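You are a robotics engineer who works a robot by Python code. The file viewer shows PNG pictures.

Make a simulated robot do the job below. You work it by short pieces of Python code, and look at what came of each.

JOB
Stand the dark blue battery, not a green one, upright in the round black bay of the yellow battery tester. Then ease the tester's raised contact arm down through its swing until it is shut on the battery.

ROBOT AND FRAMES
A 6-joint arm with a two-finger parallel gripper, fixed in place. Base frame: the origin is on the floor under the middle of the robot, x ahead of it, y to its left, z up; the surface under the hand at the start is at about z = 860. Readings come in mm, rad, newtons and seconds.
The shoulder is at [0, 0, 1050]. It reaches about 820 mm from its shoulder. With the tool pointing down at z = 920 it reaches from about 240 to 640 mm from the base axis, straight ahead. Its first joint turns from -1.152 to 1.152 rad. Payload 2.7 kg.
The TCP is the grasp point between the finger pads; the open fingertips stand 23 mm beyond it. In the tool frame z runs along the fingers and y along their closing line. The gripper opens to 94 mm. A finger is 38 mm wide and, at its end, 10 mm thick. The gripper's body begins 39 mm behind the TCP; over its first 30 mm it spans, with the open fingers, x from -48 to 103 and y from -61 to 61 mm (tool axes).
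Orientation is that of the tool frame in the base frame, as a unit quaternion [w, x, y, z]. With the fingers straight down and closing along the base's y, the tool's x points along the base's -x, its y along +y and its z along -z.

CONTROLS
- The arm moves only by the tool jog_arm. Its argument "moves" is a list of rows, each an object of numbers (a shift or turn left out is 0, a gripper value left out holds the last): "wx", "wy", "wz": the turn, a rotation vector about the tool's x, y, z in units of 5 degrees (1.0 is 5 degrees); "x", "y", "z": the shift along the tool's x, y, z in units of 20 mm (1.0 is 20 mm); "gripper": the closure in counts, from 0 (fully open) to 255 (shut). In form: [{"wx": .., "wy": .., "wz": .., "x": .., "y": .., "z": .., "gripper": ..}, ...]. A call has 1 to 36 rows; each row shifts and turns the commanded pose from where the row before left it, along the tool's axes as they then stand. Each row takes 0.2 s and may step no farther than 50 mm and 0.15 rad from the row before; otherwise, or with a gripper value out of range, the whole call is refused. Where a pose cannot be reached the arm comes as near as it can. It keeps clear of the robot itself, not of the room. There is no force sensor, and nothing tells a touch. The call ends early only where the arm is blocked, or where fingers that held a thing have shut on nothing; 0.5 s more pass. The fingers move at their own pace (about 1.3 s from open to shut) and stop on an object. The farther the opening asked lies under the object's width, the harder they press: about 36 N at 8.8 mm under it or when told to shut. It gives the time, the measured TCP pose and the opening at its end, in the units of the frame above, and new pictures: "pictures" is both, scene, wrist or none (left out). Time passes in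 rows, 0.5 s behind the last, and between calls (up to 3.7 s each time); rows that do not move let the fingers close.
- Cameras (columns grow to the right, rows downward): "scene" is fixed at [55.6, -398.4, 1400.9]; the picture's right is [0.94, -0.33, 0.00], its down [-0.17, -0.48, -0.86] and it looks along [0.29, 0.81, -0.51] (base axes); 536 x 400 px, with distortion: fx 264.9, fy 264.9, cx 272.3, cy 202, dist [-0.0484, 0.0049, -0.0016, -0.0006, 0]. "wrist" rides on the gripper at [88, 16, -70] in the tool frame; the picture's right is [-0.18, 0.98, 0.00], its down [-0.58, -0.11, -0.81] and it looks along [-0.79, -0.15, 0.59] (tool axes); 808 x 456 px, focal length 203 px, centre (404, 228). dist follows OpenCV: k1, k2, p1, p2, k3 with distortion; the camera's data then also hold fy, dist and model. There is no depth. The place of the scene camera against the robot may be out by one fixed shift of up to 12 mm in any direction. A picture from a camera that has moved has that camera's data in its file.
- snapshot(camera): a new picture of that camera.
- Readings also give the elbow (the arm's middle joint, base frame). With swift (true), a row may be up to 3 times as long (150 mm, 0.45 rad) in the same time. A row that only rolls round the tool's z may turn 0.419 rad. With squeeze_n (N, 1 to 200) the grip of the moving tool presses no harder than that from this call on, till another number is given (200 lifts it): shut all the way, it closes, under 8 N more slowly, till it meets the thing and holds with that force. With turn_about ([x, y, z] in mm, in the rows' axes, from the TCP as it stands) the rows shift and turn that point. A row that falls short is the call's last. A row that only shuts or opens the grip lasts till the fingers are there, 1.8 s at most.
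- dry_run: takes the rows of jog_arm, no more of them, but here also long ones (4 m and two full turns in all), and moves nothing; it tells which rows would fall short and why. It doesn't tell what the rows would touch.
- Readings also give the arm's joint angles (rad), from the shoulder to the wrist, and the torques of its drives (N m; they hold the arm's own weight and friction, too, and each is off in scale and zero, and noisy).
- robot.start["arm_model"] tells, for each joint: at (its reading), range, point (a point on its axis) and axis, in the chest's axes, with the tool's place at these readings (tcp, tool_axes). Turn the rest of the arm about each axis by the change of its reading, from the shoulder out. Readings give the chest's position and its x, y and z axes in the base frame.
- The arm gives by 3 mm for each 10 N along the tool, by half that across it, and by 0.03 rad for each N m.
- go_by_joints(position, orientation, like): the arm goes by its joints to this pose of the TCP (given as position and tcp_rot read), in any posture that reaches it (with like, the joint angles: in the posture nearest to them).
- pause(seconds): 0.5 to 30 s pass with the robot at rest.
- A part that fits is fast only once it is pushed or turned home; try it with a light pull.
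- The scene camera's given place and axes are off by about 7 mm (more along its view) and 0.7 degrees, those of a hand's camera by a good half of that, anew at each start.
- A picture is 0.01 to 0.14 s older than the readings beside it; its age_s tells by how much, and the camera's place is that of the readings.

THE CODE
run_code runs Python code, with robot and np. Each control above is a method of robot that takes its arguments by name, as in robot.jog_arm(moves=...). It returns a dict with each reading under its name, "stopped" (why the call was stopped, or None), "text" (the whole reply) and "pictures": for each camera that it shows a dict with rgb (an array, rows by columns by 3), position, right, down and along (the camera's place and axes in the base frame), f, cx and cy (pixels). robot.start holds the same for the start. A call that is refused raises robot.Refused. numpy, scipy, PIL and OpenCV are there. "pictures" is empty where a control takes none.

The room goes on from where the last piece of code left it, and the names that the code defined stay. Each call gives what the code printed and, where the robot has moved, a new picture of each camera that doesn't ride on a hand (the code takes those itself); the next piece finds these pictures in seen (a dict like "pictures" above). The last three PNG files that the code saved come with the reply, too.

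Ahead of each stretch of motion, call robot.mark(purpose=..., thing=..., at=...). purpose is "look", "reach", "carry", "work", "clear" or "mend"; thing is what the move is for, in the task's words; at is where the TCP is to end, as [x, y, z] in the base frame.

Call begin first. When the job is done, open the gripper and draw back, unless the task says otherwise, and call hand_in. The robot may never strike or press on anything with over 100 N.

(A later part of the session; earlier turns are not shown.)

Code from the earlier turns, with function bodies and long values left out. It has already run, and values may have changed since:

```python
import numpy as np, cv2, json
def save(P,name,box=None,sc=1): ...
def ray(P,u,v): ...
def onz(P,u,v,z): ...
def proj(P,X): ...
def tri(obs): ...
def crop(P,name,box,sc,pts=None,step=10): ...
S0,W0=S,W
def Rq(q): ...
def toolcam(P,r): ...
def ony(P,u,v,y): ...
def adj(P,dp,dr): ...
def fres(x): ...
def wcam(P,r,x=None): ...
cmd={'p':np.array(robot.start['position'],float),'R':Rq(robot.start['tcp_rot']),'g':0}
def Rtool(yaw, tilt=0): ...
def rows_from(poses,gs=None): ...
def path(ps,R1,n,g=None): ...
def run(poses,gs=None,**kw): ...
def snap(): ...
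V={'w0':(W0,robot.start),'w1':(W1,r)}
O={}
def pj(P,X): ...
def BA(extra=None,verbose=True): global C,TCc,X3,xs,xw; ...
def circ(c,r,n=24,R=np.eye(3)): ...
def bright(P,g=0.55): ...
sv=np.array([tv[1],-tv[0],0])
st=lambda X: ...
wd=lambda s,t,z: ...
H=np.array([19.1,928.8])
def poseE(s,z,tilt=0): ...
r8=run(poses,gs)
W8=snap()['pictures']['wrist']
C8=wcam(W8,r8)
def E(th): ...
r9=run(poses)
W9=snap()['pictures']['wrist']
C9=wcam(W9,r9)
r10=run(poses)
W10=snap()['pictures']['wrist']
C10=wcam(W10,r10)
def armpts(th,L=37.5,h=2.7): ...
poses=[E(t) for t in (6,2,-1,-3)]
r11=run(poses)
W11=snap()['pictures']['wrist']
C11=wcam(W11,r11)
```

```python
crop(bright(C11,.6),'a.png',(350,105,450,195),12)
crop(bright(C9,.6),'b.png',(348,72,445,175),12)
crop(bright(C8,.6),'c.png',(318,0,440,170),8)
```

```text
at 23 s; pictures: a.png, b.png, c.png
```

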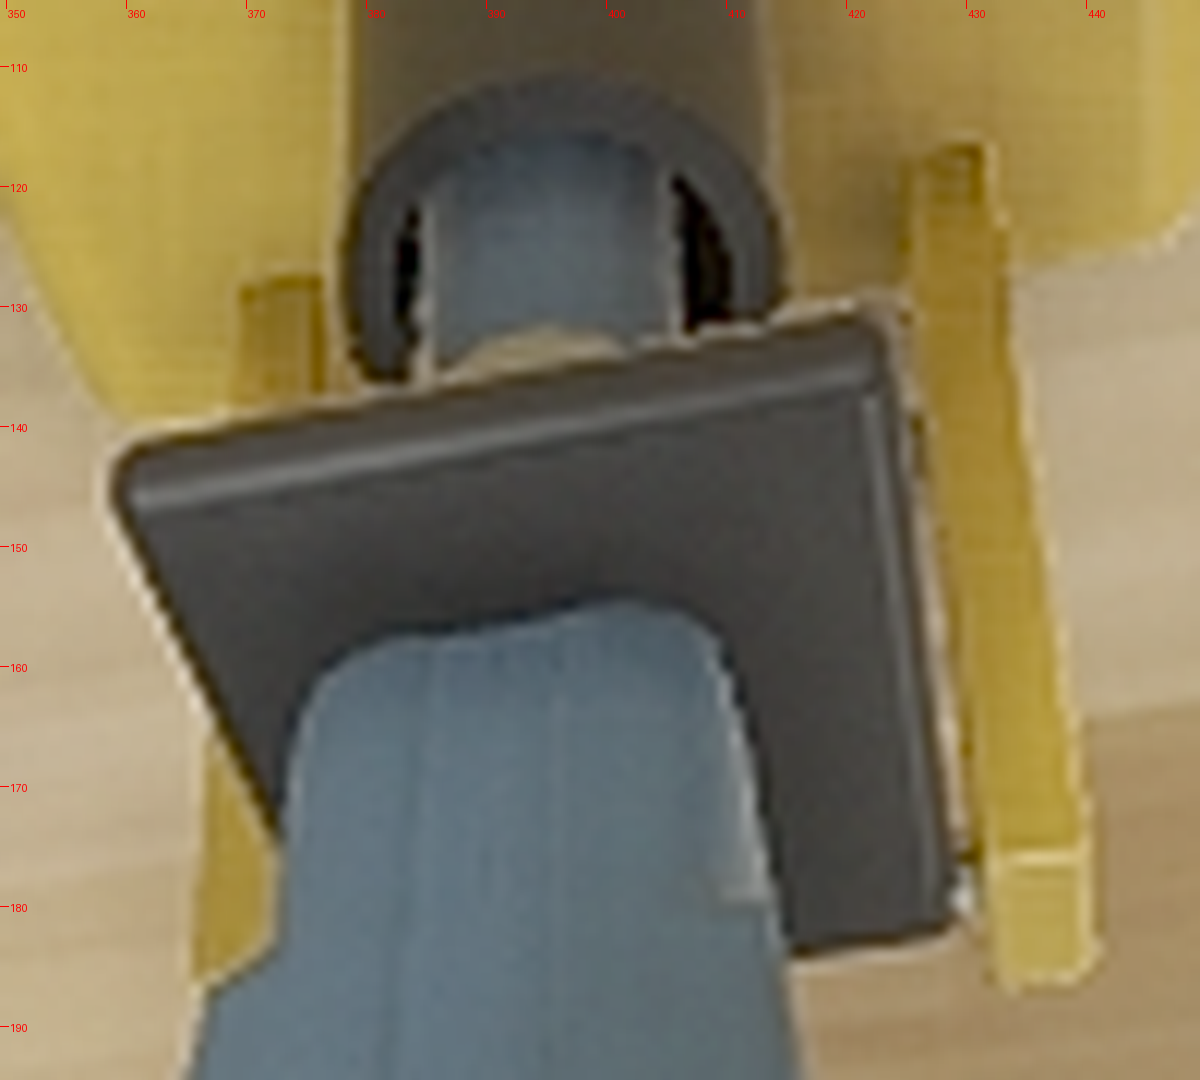

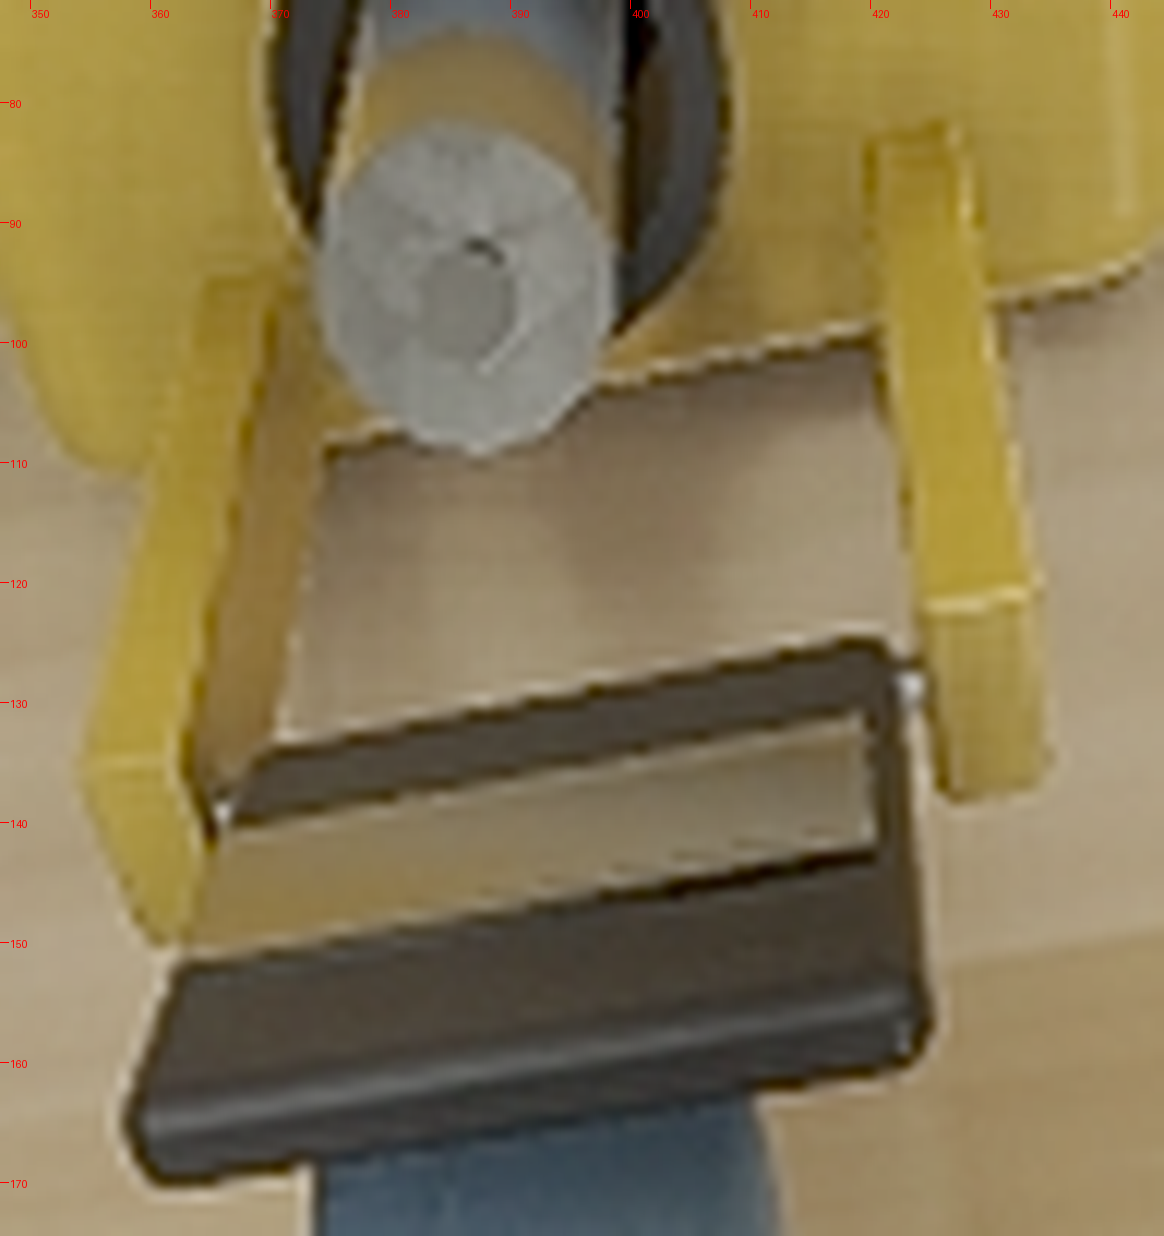

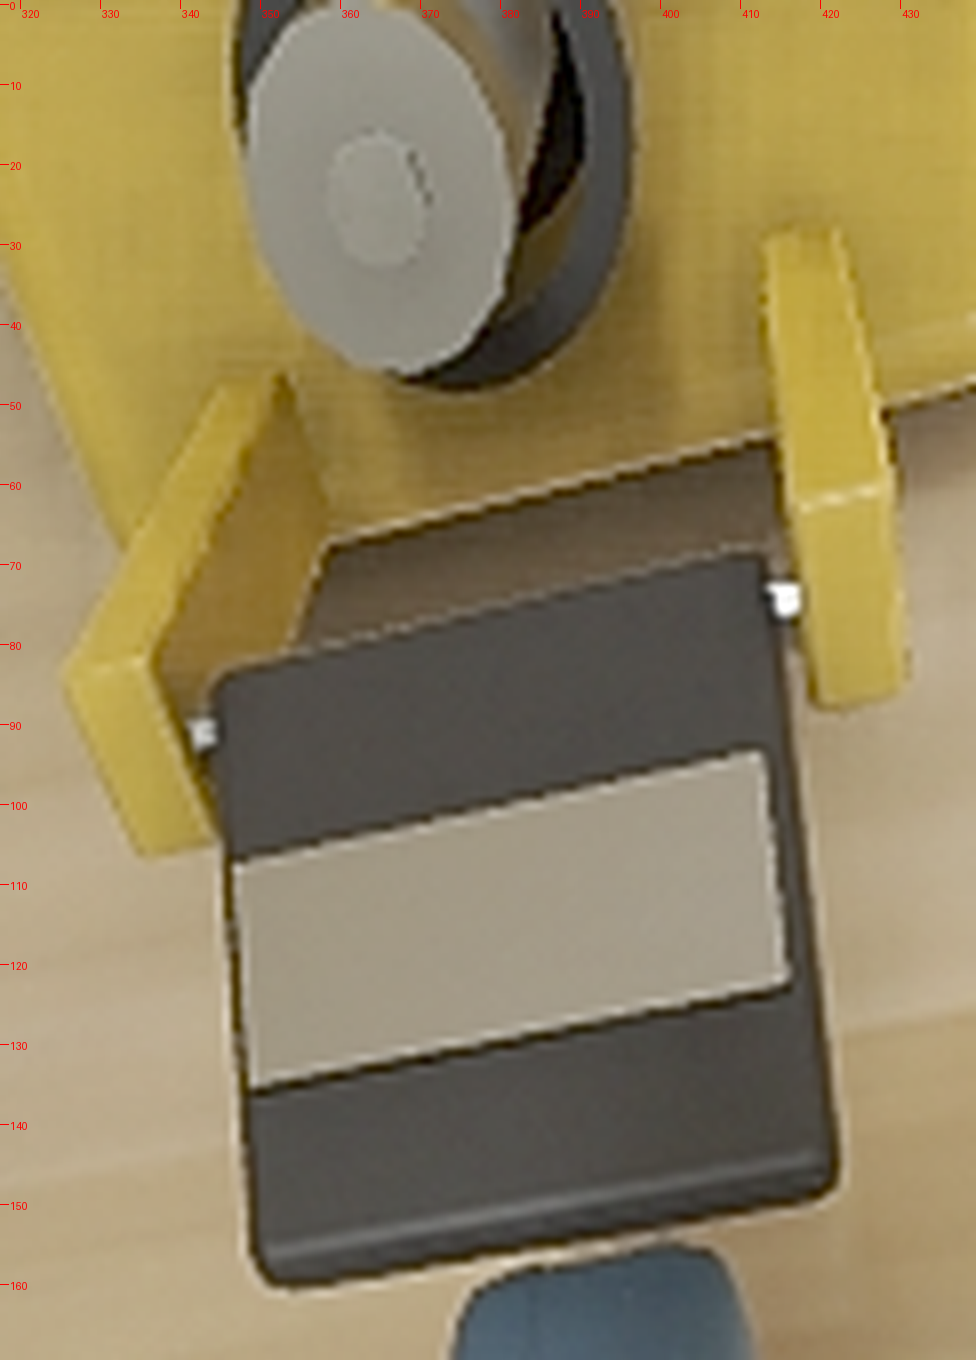

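```python
V['w8']=(W8,r8);V['w9']=(W9,r9);V['w11']=(W11,r11)
O['pinL']={'w8':(415.5,74.3),'w9':(423.3,128.5),'w11':(429.7,179)}
O['pinR']={'w8':(342.8,91),'w9':(366,138.7)}
O['postL'].update(w8=(423.8,74.8),w9=(429.6,129.8),w11=(436.3,181.2))
O['postR'].update(w8=(335.3,94.5),w9=(360.8,142.8))
O['pbL']={'w8':(417.5,29),'w9':(423,82.5),'w11':(428.3,116.7),'w7':(426.3,124.3),'w5':(430,151.8),'w4':(426.6,132.8)}
O['pbR']={'w8':(349,47),'w9':(367.7,94.6),'w11':(372.8,127.7),'w7':(383.4,132.3),'w4':(383,141)}
O['bt2']={'w7':(400.5,143),'w8':(365.3,24),'w9':(386.5,95.7)}
O['d3'].update(w9=(341.6,26.3),w11=(347.5,73.3));O['d2'].update(w11=(427.7,53.5));O['d4'].update(w11=(333.2,36))
O['bay_top'].update(w9=(389,80.8),w11=(396.3,128))
O['st1']['w8']=(346.5,107.5);O['st2']['w8']=(348.6,135.5)
O['st1'].pop('w0');O['st2'].pop('w0')
BA(verbose=False)
for k in ('d2','d3','pbL','pbR','bay_top','bt2','pinL','pinR','postL','postR','st1','st2'):print(k,st(X3[k]),{v:round(float(np.linalg.norm(pj(C[v],X3[k])-uv)),1) for v,uv in O[k].items()})
R=Rq(r11['tcp_rot']);p=C['w11']['position']-R@TCc['position'];print('finger edge',st(p+R@[18,0,23.]))
for z in (932,934,936,938):print(st(onz(C['w11'],392,141,z)),st(onz(C['w11'],392,136.3,z)),st(onz(C['w11'],420,183.5,z)))
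```

```text
wrist [-4.37  3.03 -5.35] [-0.26 -0.49  0.02] [ 17.91  23.16 -27.12] scene [ 6.88 16.84 -0.64] [-0.1  -0.64 -0.17] cost 40.87723269298381
w0 [-0.09  0.14 -0.12] [0.   0.02 0.09]
w1 [ 0.14 -0.29  1.34] [ 0.07 -0.06  0.12]
w2 [-0.25  0.42 -0.58] [-0.04  0.04 -0.16]
w4 [-0.3  -0.3   0.02] [-0.01  0.03 -0.02]
w7 [ 0.19 -1.2  -0.12] [-0.09  0.   -0.04]
w5 [-0.6   0.12 -0.04] [0.02 0.06 0.02]
w6 [ 0.24 -0.1   0.37] [ 0.   -0.03 -0.01]
w8 [-0.43  0.   -0.42] [-0.01  0.03 -0.  ]
w9 [0.49 0.49 0.21] [ 0.05 -0.05  0.02]
w11 [ 0.58  0.29 -0.17] [ 0.   -0.05 -0.01]
d2 [-26.76  24.89 878.13] {'w0': 0.3, 'w1': 0.3, 'w4': 0.1, 'w7': 0.2, 'w5': 0.0, 'w6': 0.1, 'w11': 0.1}
d3 [-26.76 -25.   878.65] {'w0': 0.3, 'w1': 0.4, 'w4': 0.1, 'w7': 0.1, 'w5': 0.2, 'w6': 0.1, 'w9': 0.1, 'w11': 0.3}
pbL [ 13.18  21.94 877.52] {'w8': 0.4, 'w9': 0.2, 'w11': 0.4, 'w7': 0.5, 'w5': 0.2, 'w4': 0.3}
pbR [ 13.17 -21.64 877.97] {'w8': 0.3, 'w9': 0.1, 'w11': 0.1, 'w7': 0.4, 'w4': 0.3}
bay_top [ -0.3   -0.04 901.85] {'s': 0.1, 'w0': 0.1, 'w1': 0.2, 'w4': 0.3, 'w7': 0.1, 'w9': 0.1, 'w11': 0.1}
bt2 [ -1.58  -0.3  926.86] {'w7': 0.1, 'w8': 0.1, 'w9': 0.1}
pinL [ 18.09  18.11 933.01] {'w8': 0.1, 'w9': 0.2, 'w11': 0.2}
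pinR [ 18.87 -19.13 930.93] {'w8': 0.1, 'w9': 0.1}
postL [ 18.59  22.02 934.57] {'s': 1.0, 'w0': 0.4, 'w1': 0.4, 'w4': 0.4, 'w5': 0.3, 'w8': 0.3, 'w9': 0.2, 'w11': 0.8}
postR [ 18.42 -22.08 934.96] {'s': 0.7, 'w0': 0.0, 'w1': 0.2, 'w7': 0.3, 'w8': 0.2, 'w9': 0.5}
st1 [ 21.65 -16.08 943.73] {'w7': 0.4, 'w1': 0.2, 'w8': 0.1}
st2 [ 28.35 -15.83 956.9 ] {'w7': 0.1, 'w8': 0.1}
finger edge [ -8.71  -1.54 935.84]
[-15.63   0.51 932.  ] [-18.48   1.19 932.  ] [ 22.6   11.11 932.  ]
[-17.27   0.89 934.  ] [-20.06   1.56 934.  ] [ 20.11  11.26 934.  ]
[-18.91   1.27 936.  ] [-21.63   1.93 936.  ] [ 17.62  11.41 936.  ]
[-20.55   1.66 938.  ] [-23.21   2.3  938.  ] [ 15.13  11.55 938.  ]
at 23 s; pictures: none, as the robot has not moved
```

```python
pe=cmd['p']-40*sv+[0,0,100]
robot.mark(purpose='clear',thing="tester's contact arm",at=[float(round(v)) for v in pe])
poses,_=path([cmd['p']+[0,0,28],pe],None,8)
gs=[255,255,200,140,80,20,0,0]
r12=run(poses,gs)
W12=snap()['pictures']['wrist'];C12=wcam(W12,r12)
H=np.array([18.5,932.4])
crop(bright(C12,.7),'a.png',(340,40,470,200),7,pts=[X3[k] for k in('d1','d2','d3','d4','postL','postR')]+armpts(0))
S12=robot.snapshot(camera='scene')['pictures']['scene']
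a=np.concatenate([S0['rgb'][165:275,205:350],S12['rgb'][165:275,205:350]],1);save(a,'b.png',None,6)
```

```text
time: 24.8
position: [454.7, 271.7, 1055.7]
tcp_rot: [0.073, -0.381, 0.921, 0.029]
grip_width: 93.9
joint angles: [-0.621, 0.548, 0.0, 1.37, 0.028, 1.07, -0.173]
joint torques: [1.1, -13.13, 1.16, -7.2, -0.31, -0.28, -0.03]
elbow: [155.8, 110.9, 1309.2]
joints allow a turn about the tool's z of: [3.142, -2.793]
chest position: [0.3, -0.1, 1050.2]
chest axes: [[1.0, 0.0, 0.0], [0.0, 1.0, 0.0], [0.0, 0.0, 1.0]]
stopped None err [-1.28 -0.42  0.14] [-0.08 -0.1  -0.06]
{} [ 373.3  212.4 1110. ]
at 25 s; pictures: scene, a.png, b.png
```

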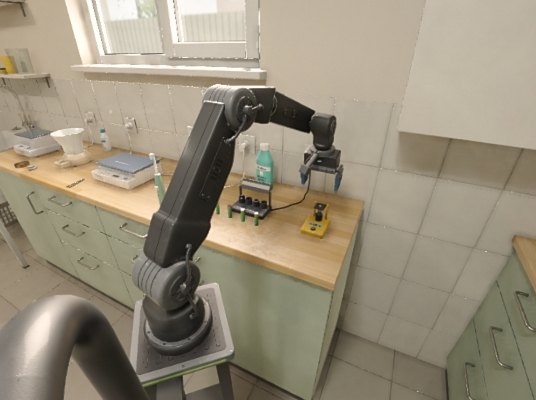

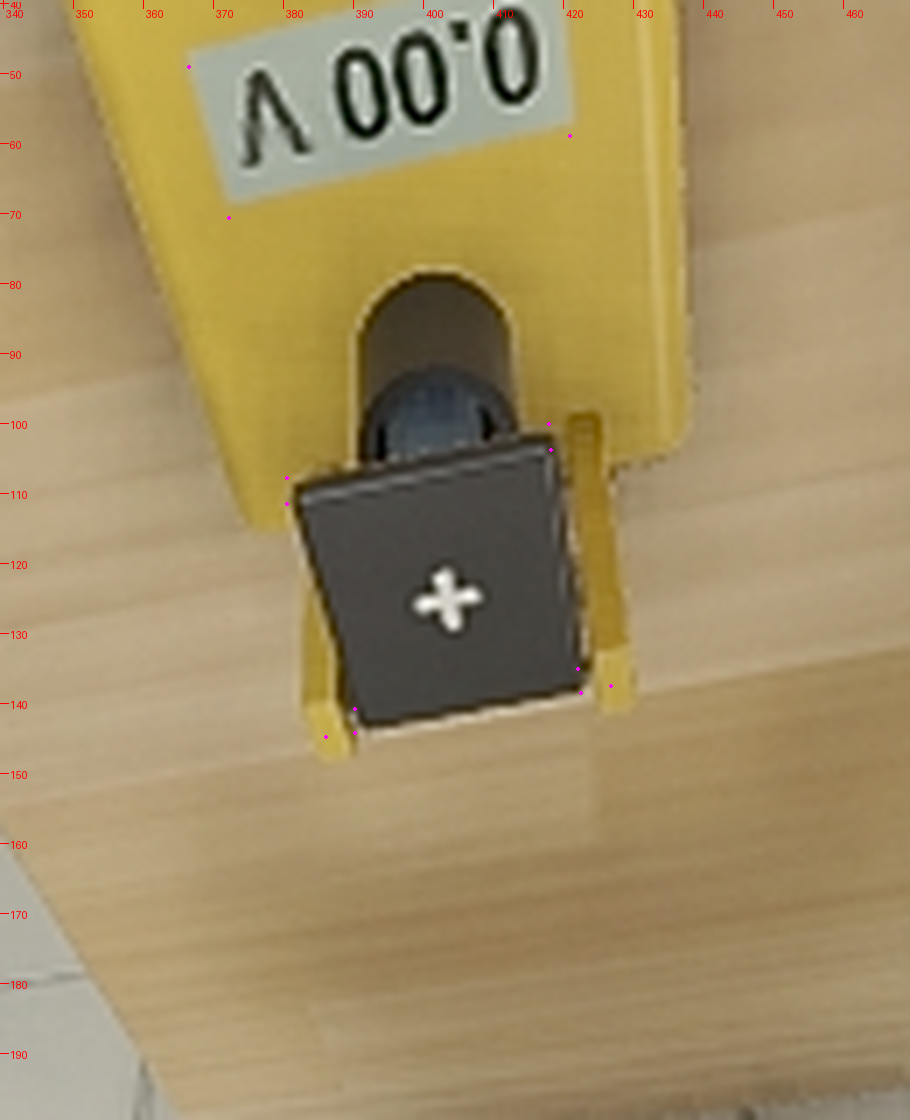

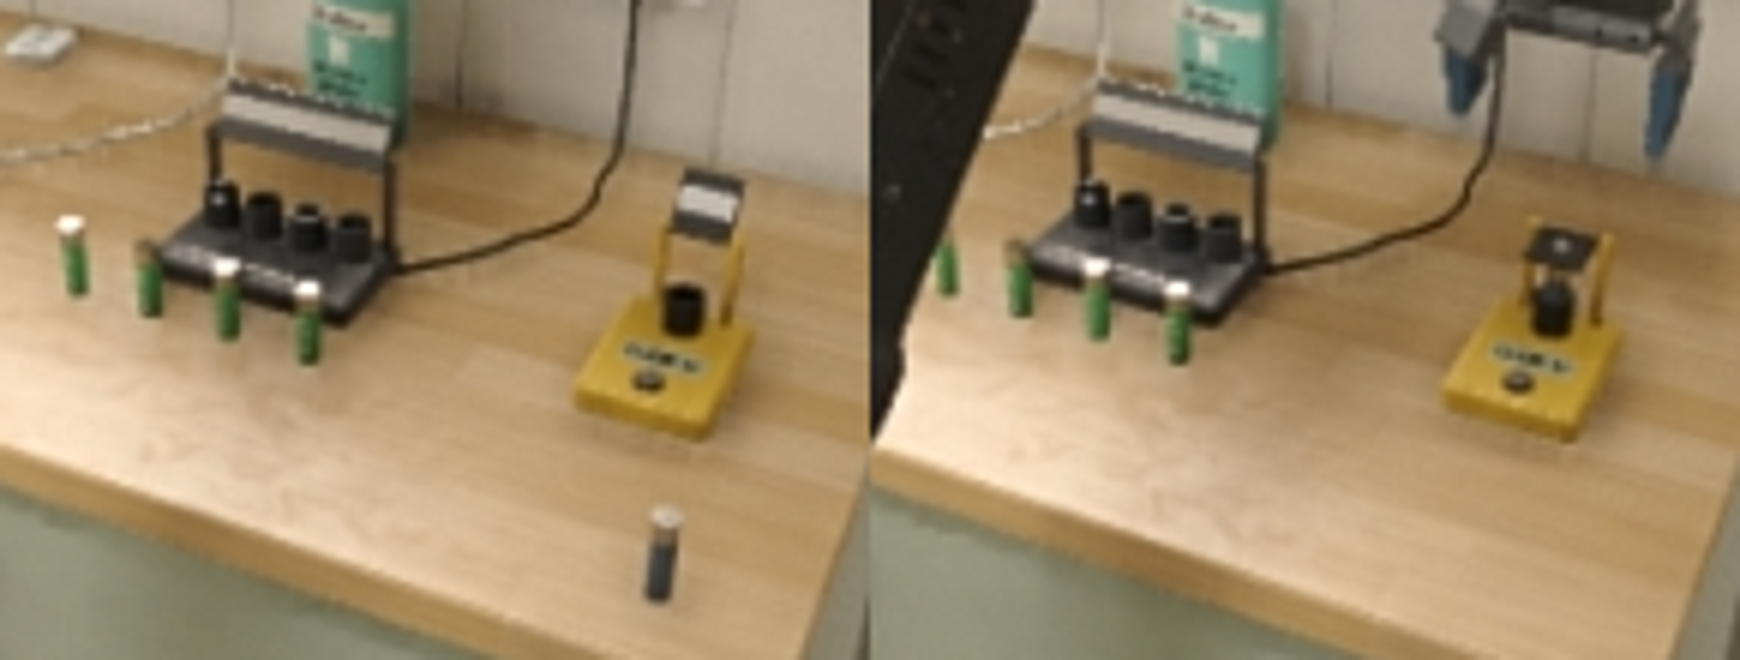

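```python
ims=[r10['pictures']['scene']['rgb'],r11['pictures']['scene']['rgb'],r12['pictures']['scene']['rgb'],S12['rgb']]
for im in ims: print(im[205:213,316:323].astype(float).mean((1,2)))
save(np.concatenate([im[195:225,306:334] for im in ims],1),'a.png',None,14)
V['w12']=(W12,r12)
for k,uv in dict(d2=(421.7,57),d3=(372.5,68.8),d4=(366.5,46.8),postL=(427.4,136.6),postR=(386.3,143.8),pbL=(422.8,98.3)).items():O[k]['w12']=uv
O['tipL']={'w11':(421.5,136),'w12':(417.7,103.6)};O['tipR']={'w11':(361,146),'w12':(382.8,111)}
BA(verbose=False)
for k in ('tipL','tipR','pinL','bt2'):print(k,st(X3[k]))
print(st(onz(C['w12'],400,107.2,935.5)),st(onz(C['w11'],392,141,935.5)))
```

```text
[53.52 47.14 37.57 33.19 49.05 69.52 73.95 57.86]
[50.48 46.   41.57 39.48 49.9  67.38 74.81 59.05]
[67.24 65.52 47.29 45.1  61.67 86.29 91.95 72.62]
[66.81 65.48 47.52 44.81 61.52 85.95 91.71 72.33]
wrist [-4.46  3.09 -5.25] [-0.23 -0.51  0.01] [ 17.92  23.22 -27.03] scene [ 6.83 16.97 -0.69] [-0.12 -0.65 -0.16] cost 43.27353522881952
w0 [-0.16  0.18 -0.18] [0.01 0.04 0.1 ]
w1 [ 0.09 -0.31  1.23] [ 0.07 -0.04  0.12]
w2 [-0.27  0.39 -0.64] [-0.05  0.04 -0.16]
w4 [-0.4  -0.35  0.04] [-0.02  0.04 -0.01]
w7 [ 0.1  -1.25 -0.1 ] [-0.09  0.01 -0.03]
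w5 [-0.7   0.06 -0.03] [0.01 0.07 0.02]
w6 [ 0.15 -0.15  0.33] [-0.   -0.02 -0.02]
w8 [-0.47  0.02 -0.4 ] [-0.01  0.04  0.  ]
w9 [0.43 0.48 0.24] [ 0.05 -0.04  0.02]
w11 [ 0.45  0.26 -0.14] [-0.01 -0.04 -0.01]
w12 [0.82 0.18 0.02] [ 0.04 -0.11 -0.01]
tipL [-17.51  16.33 934.44]
tipR [-15.24 -16.87 931.15]
pinL [ 18.24  18.17 932.83]
bt2 [ -1.43  -0.28 926.61]
[-18.14   0.25 935.5 ] [-18.53   1.26 935.5 ]
at 25 s; pictures: a.png
```

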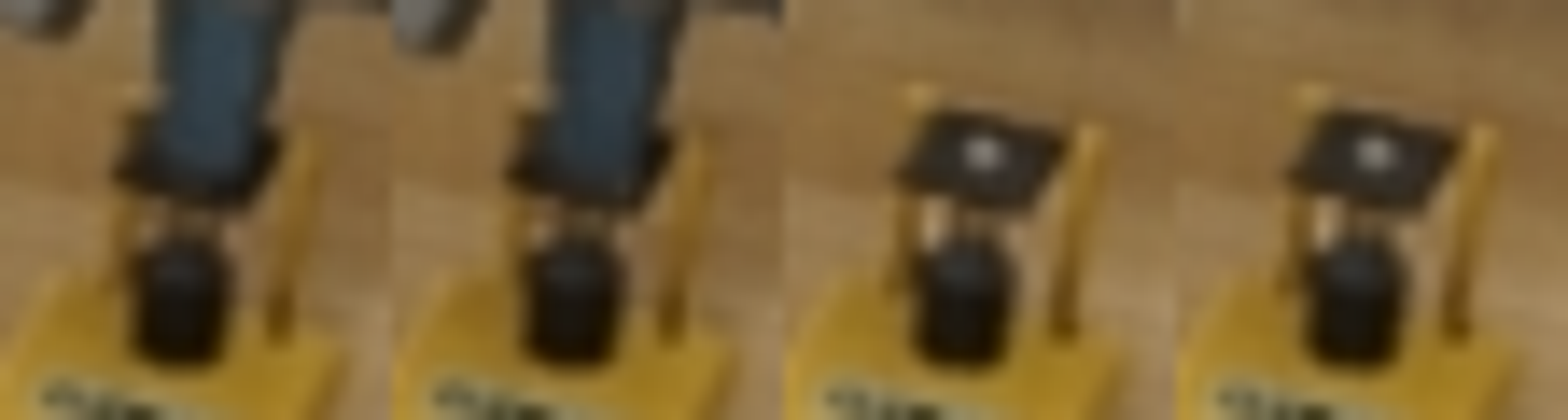

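Request:
hand_in()

```text
Handed in.
```

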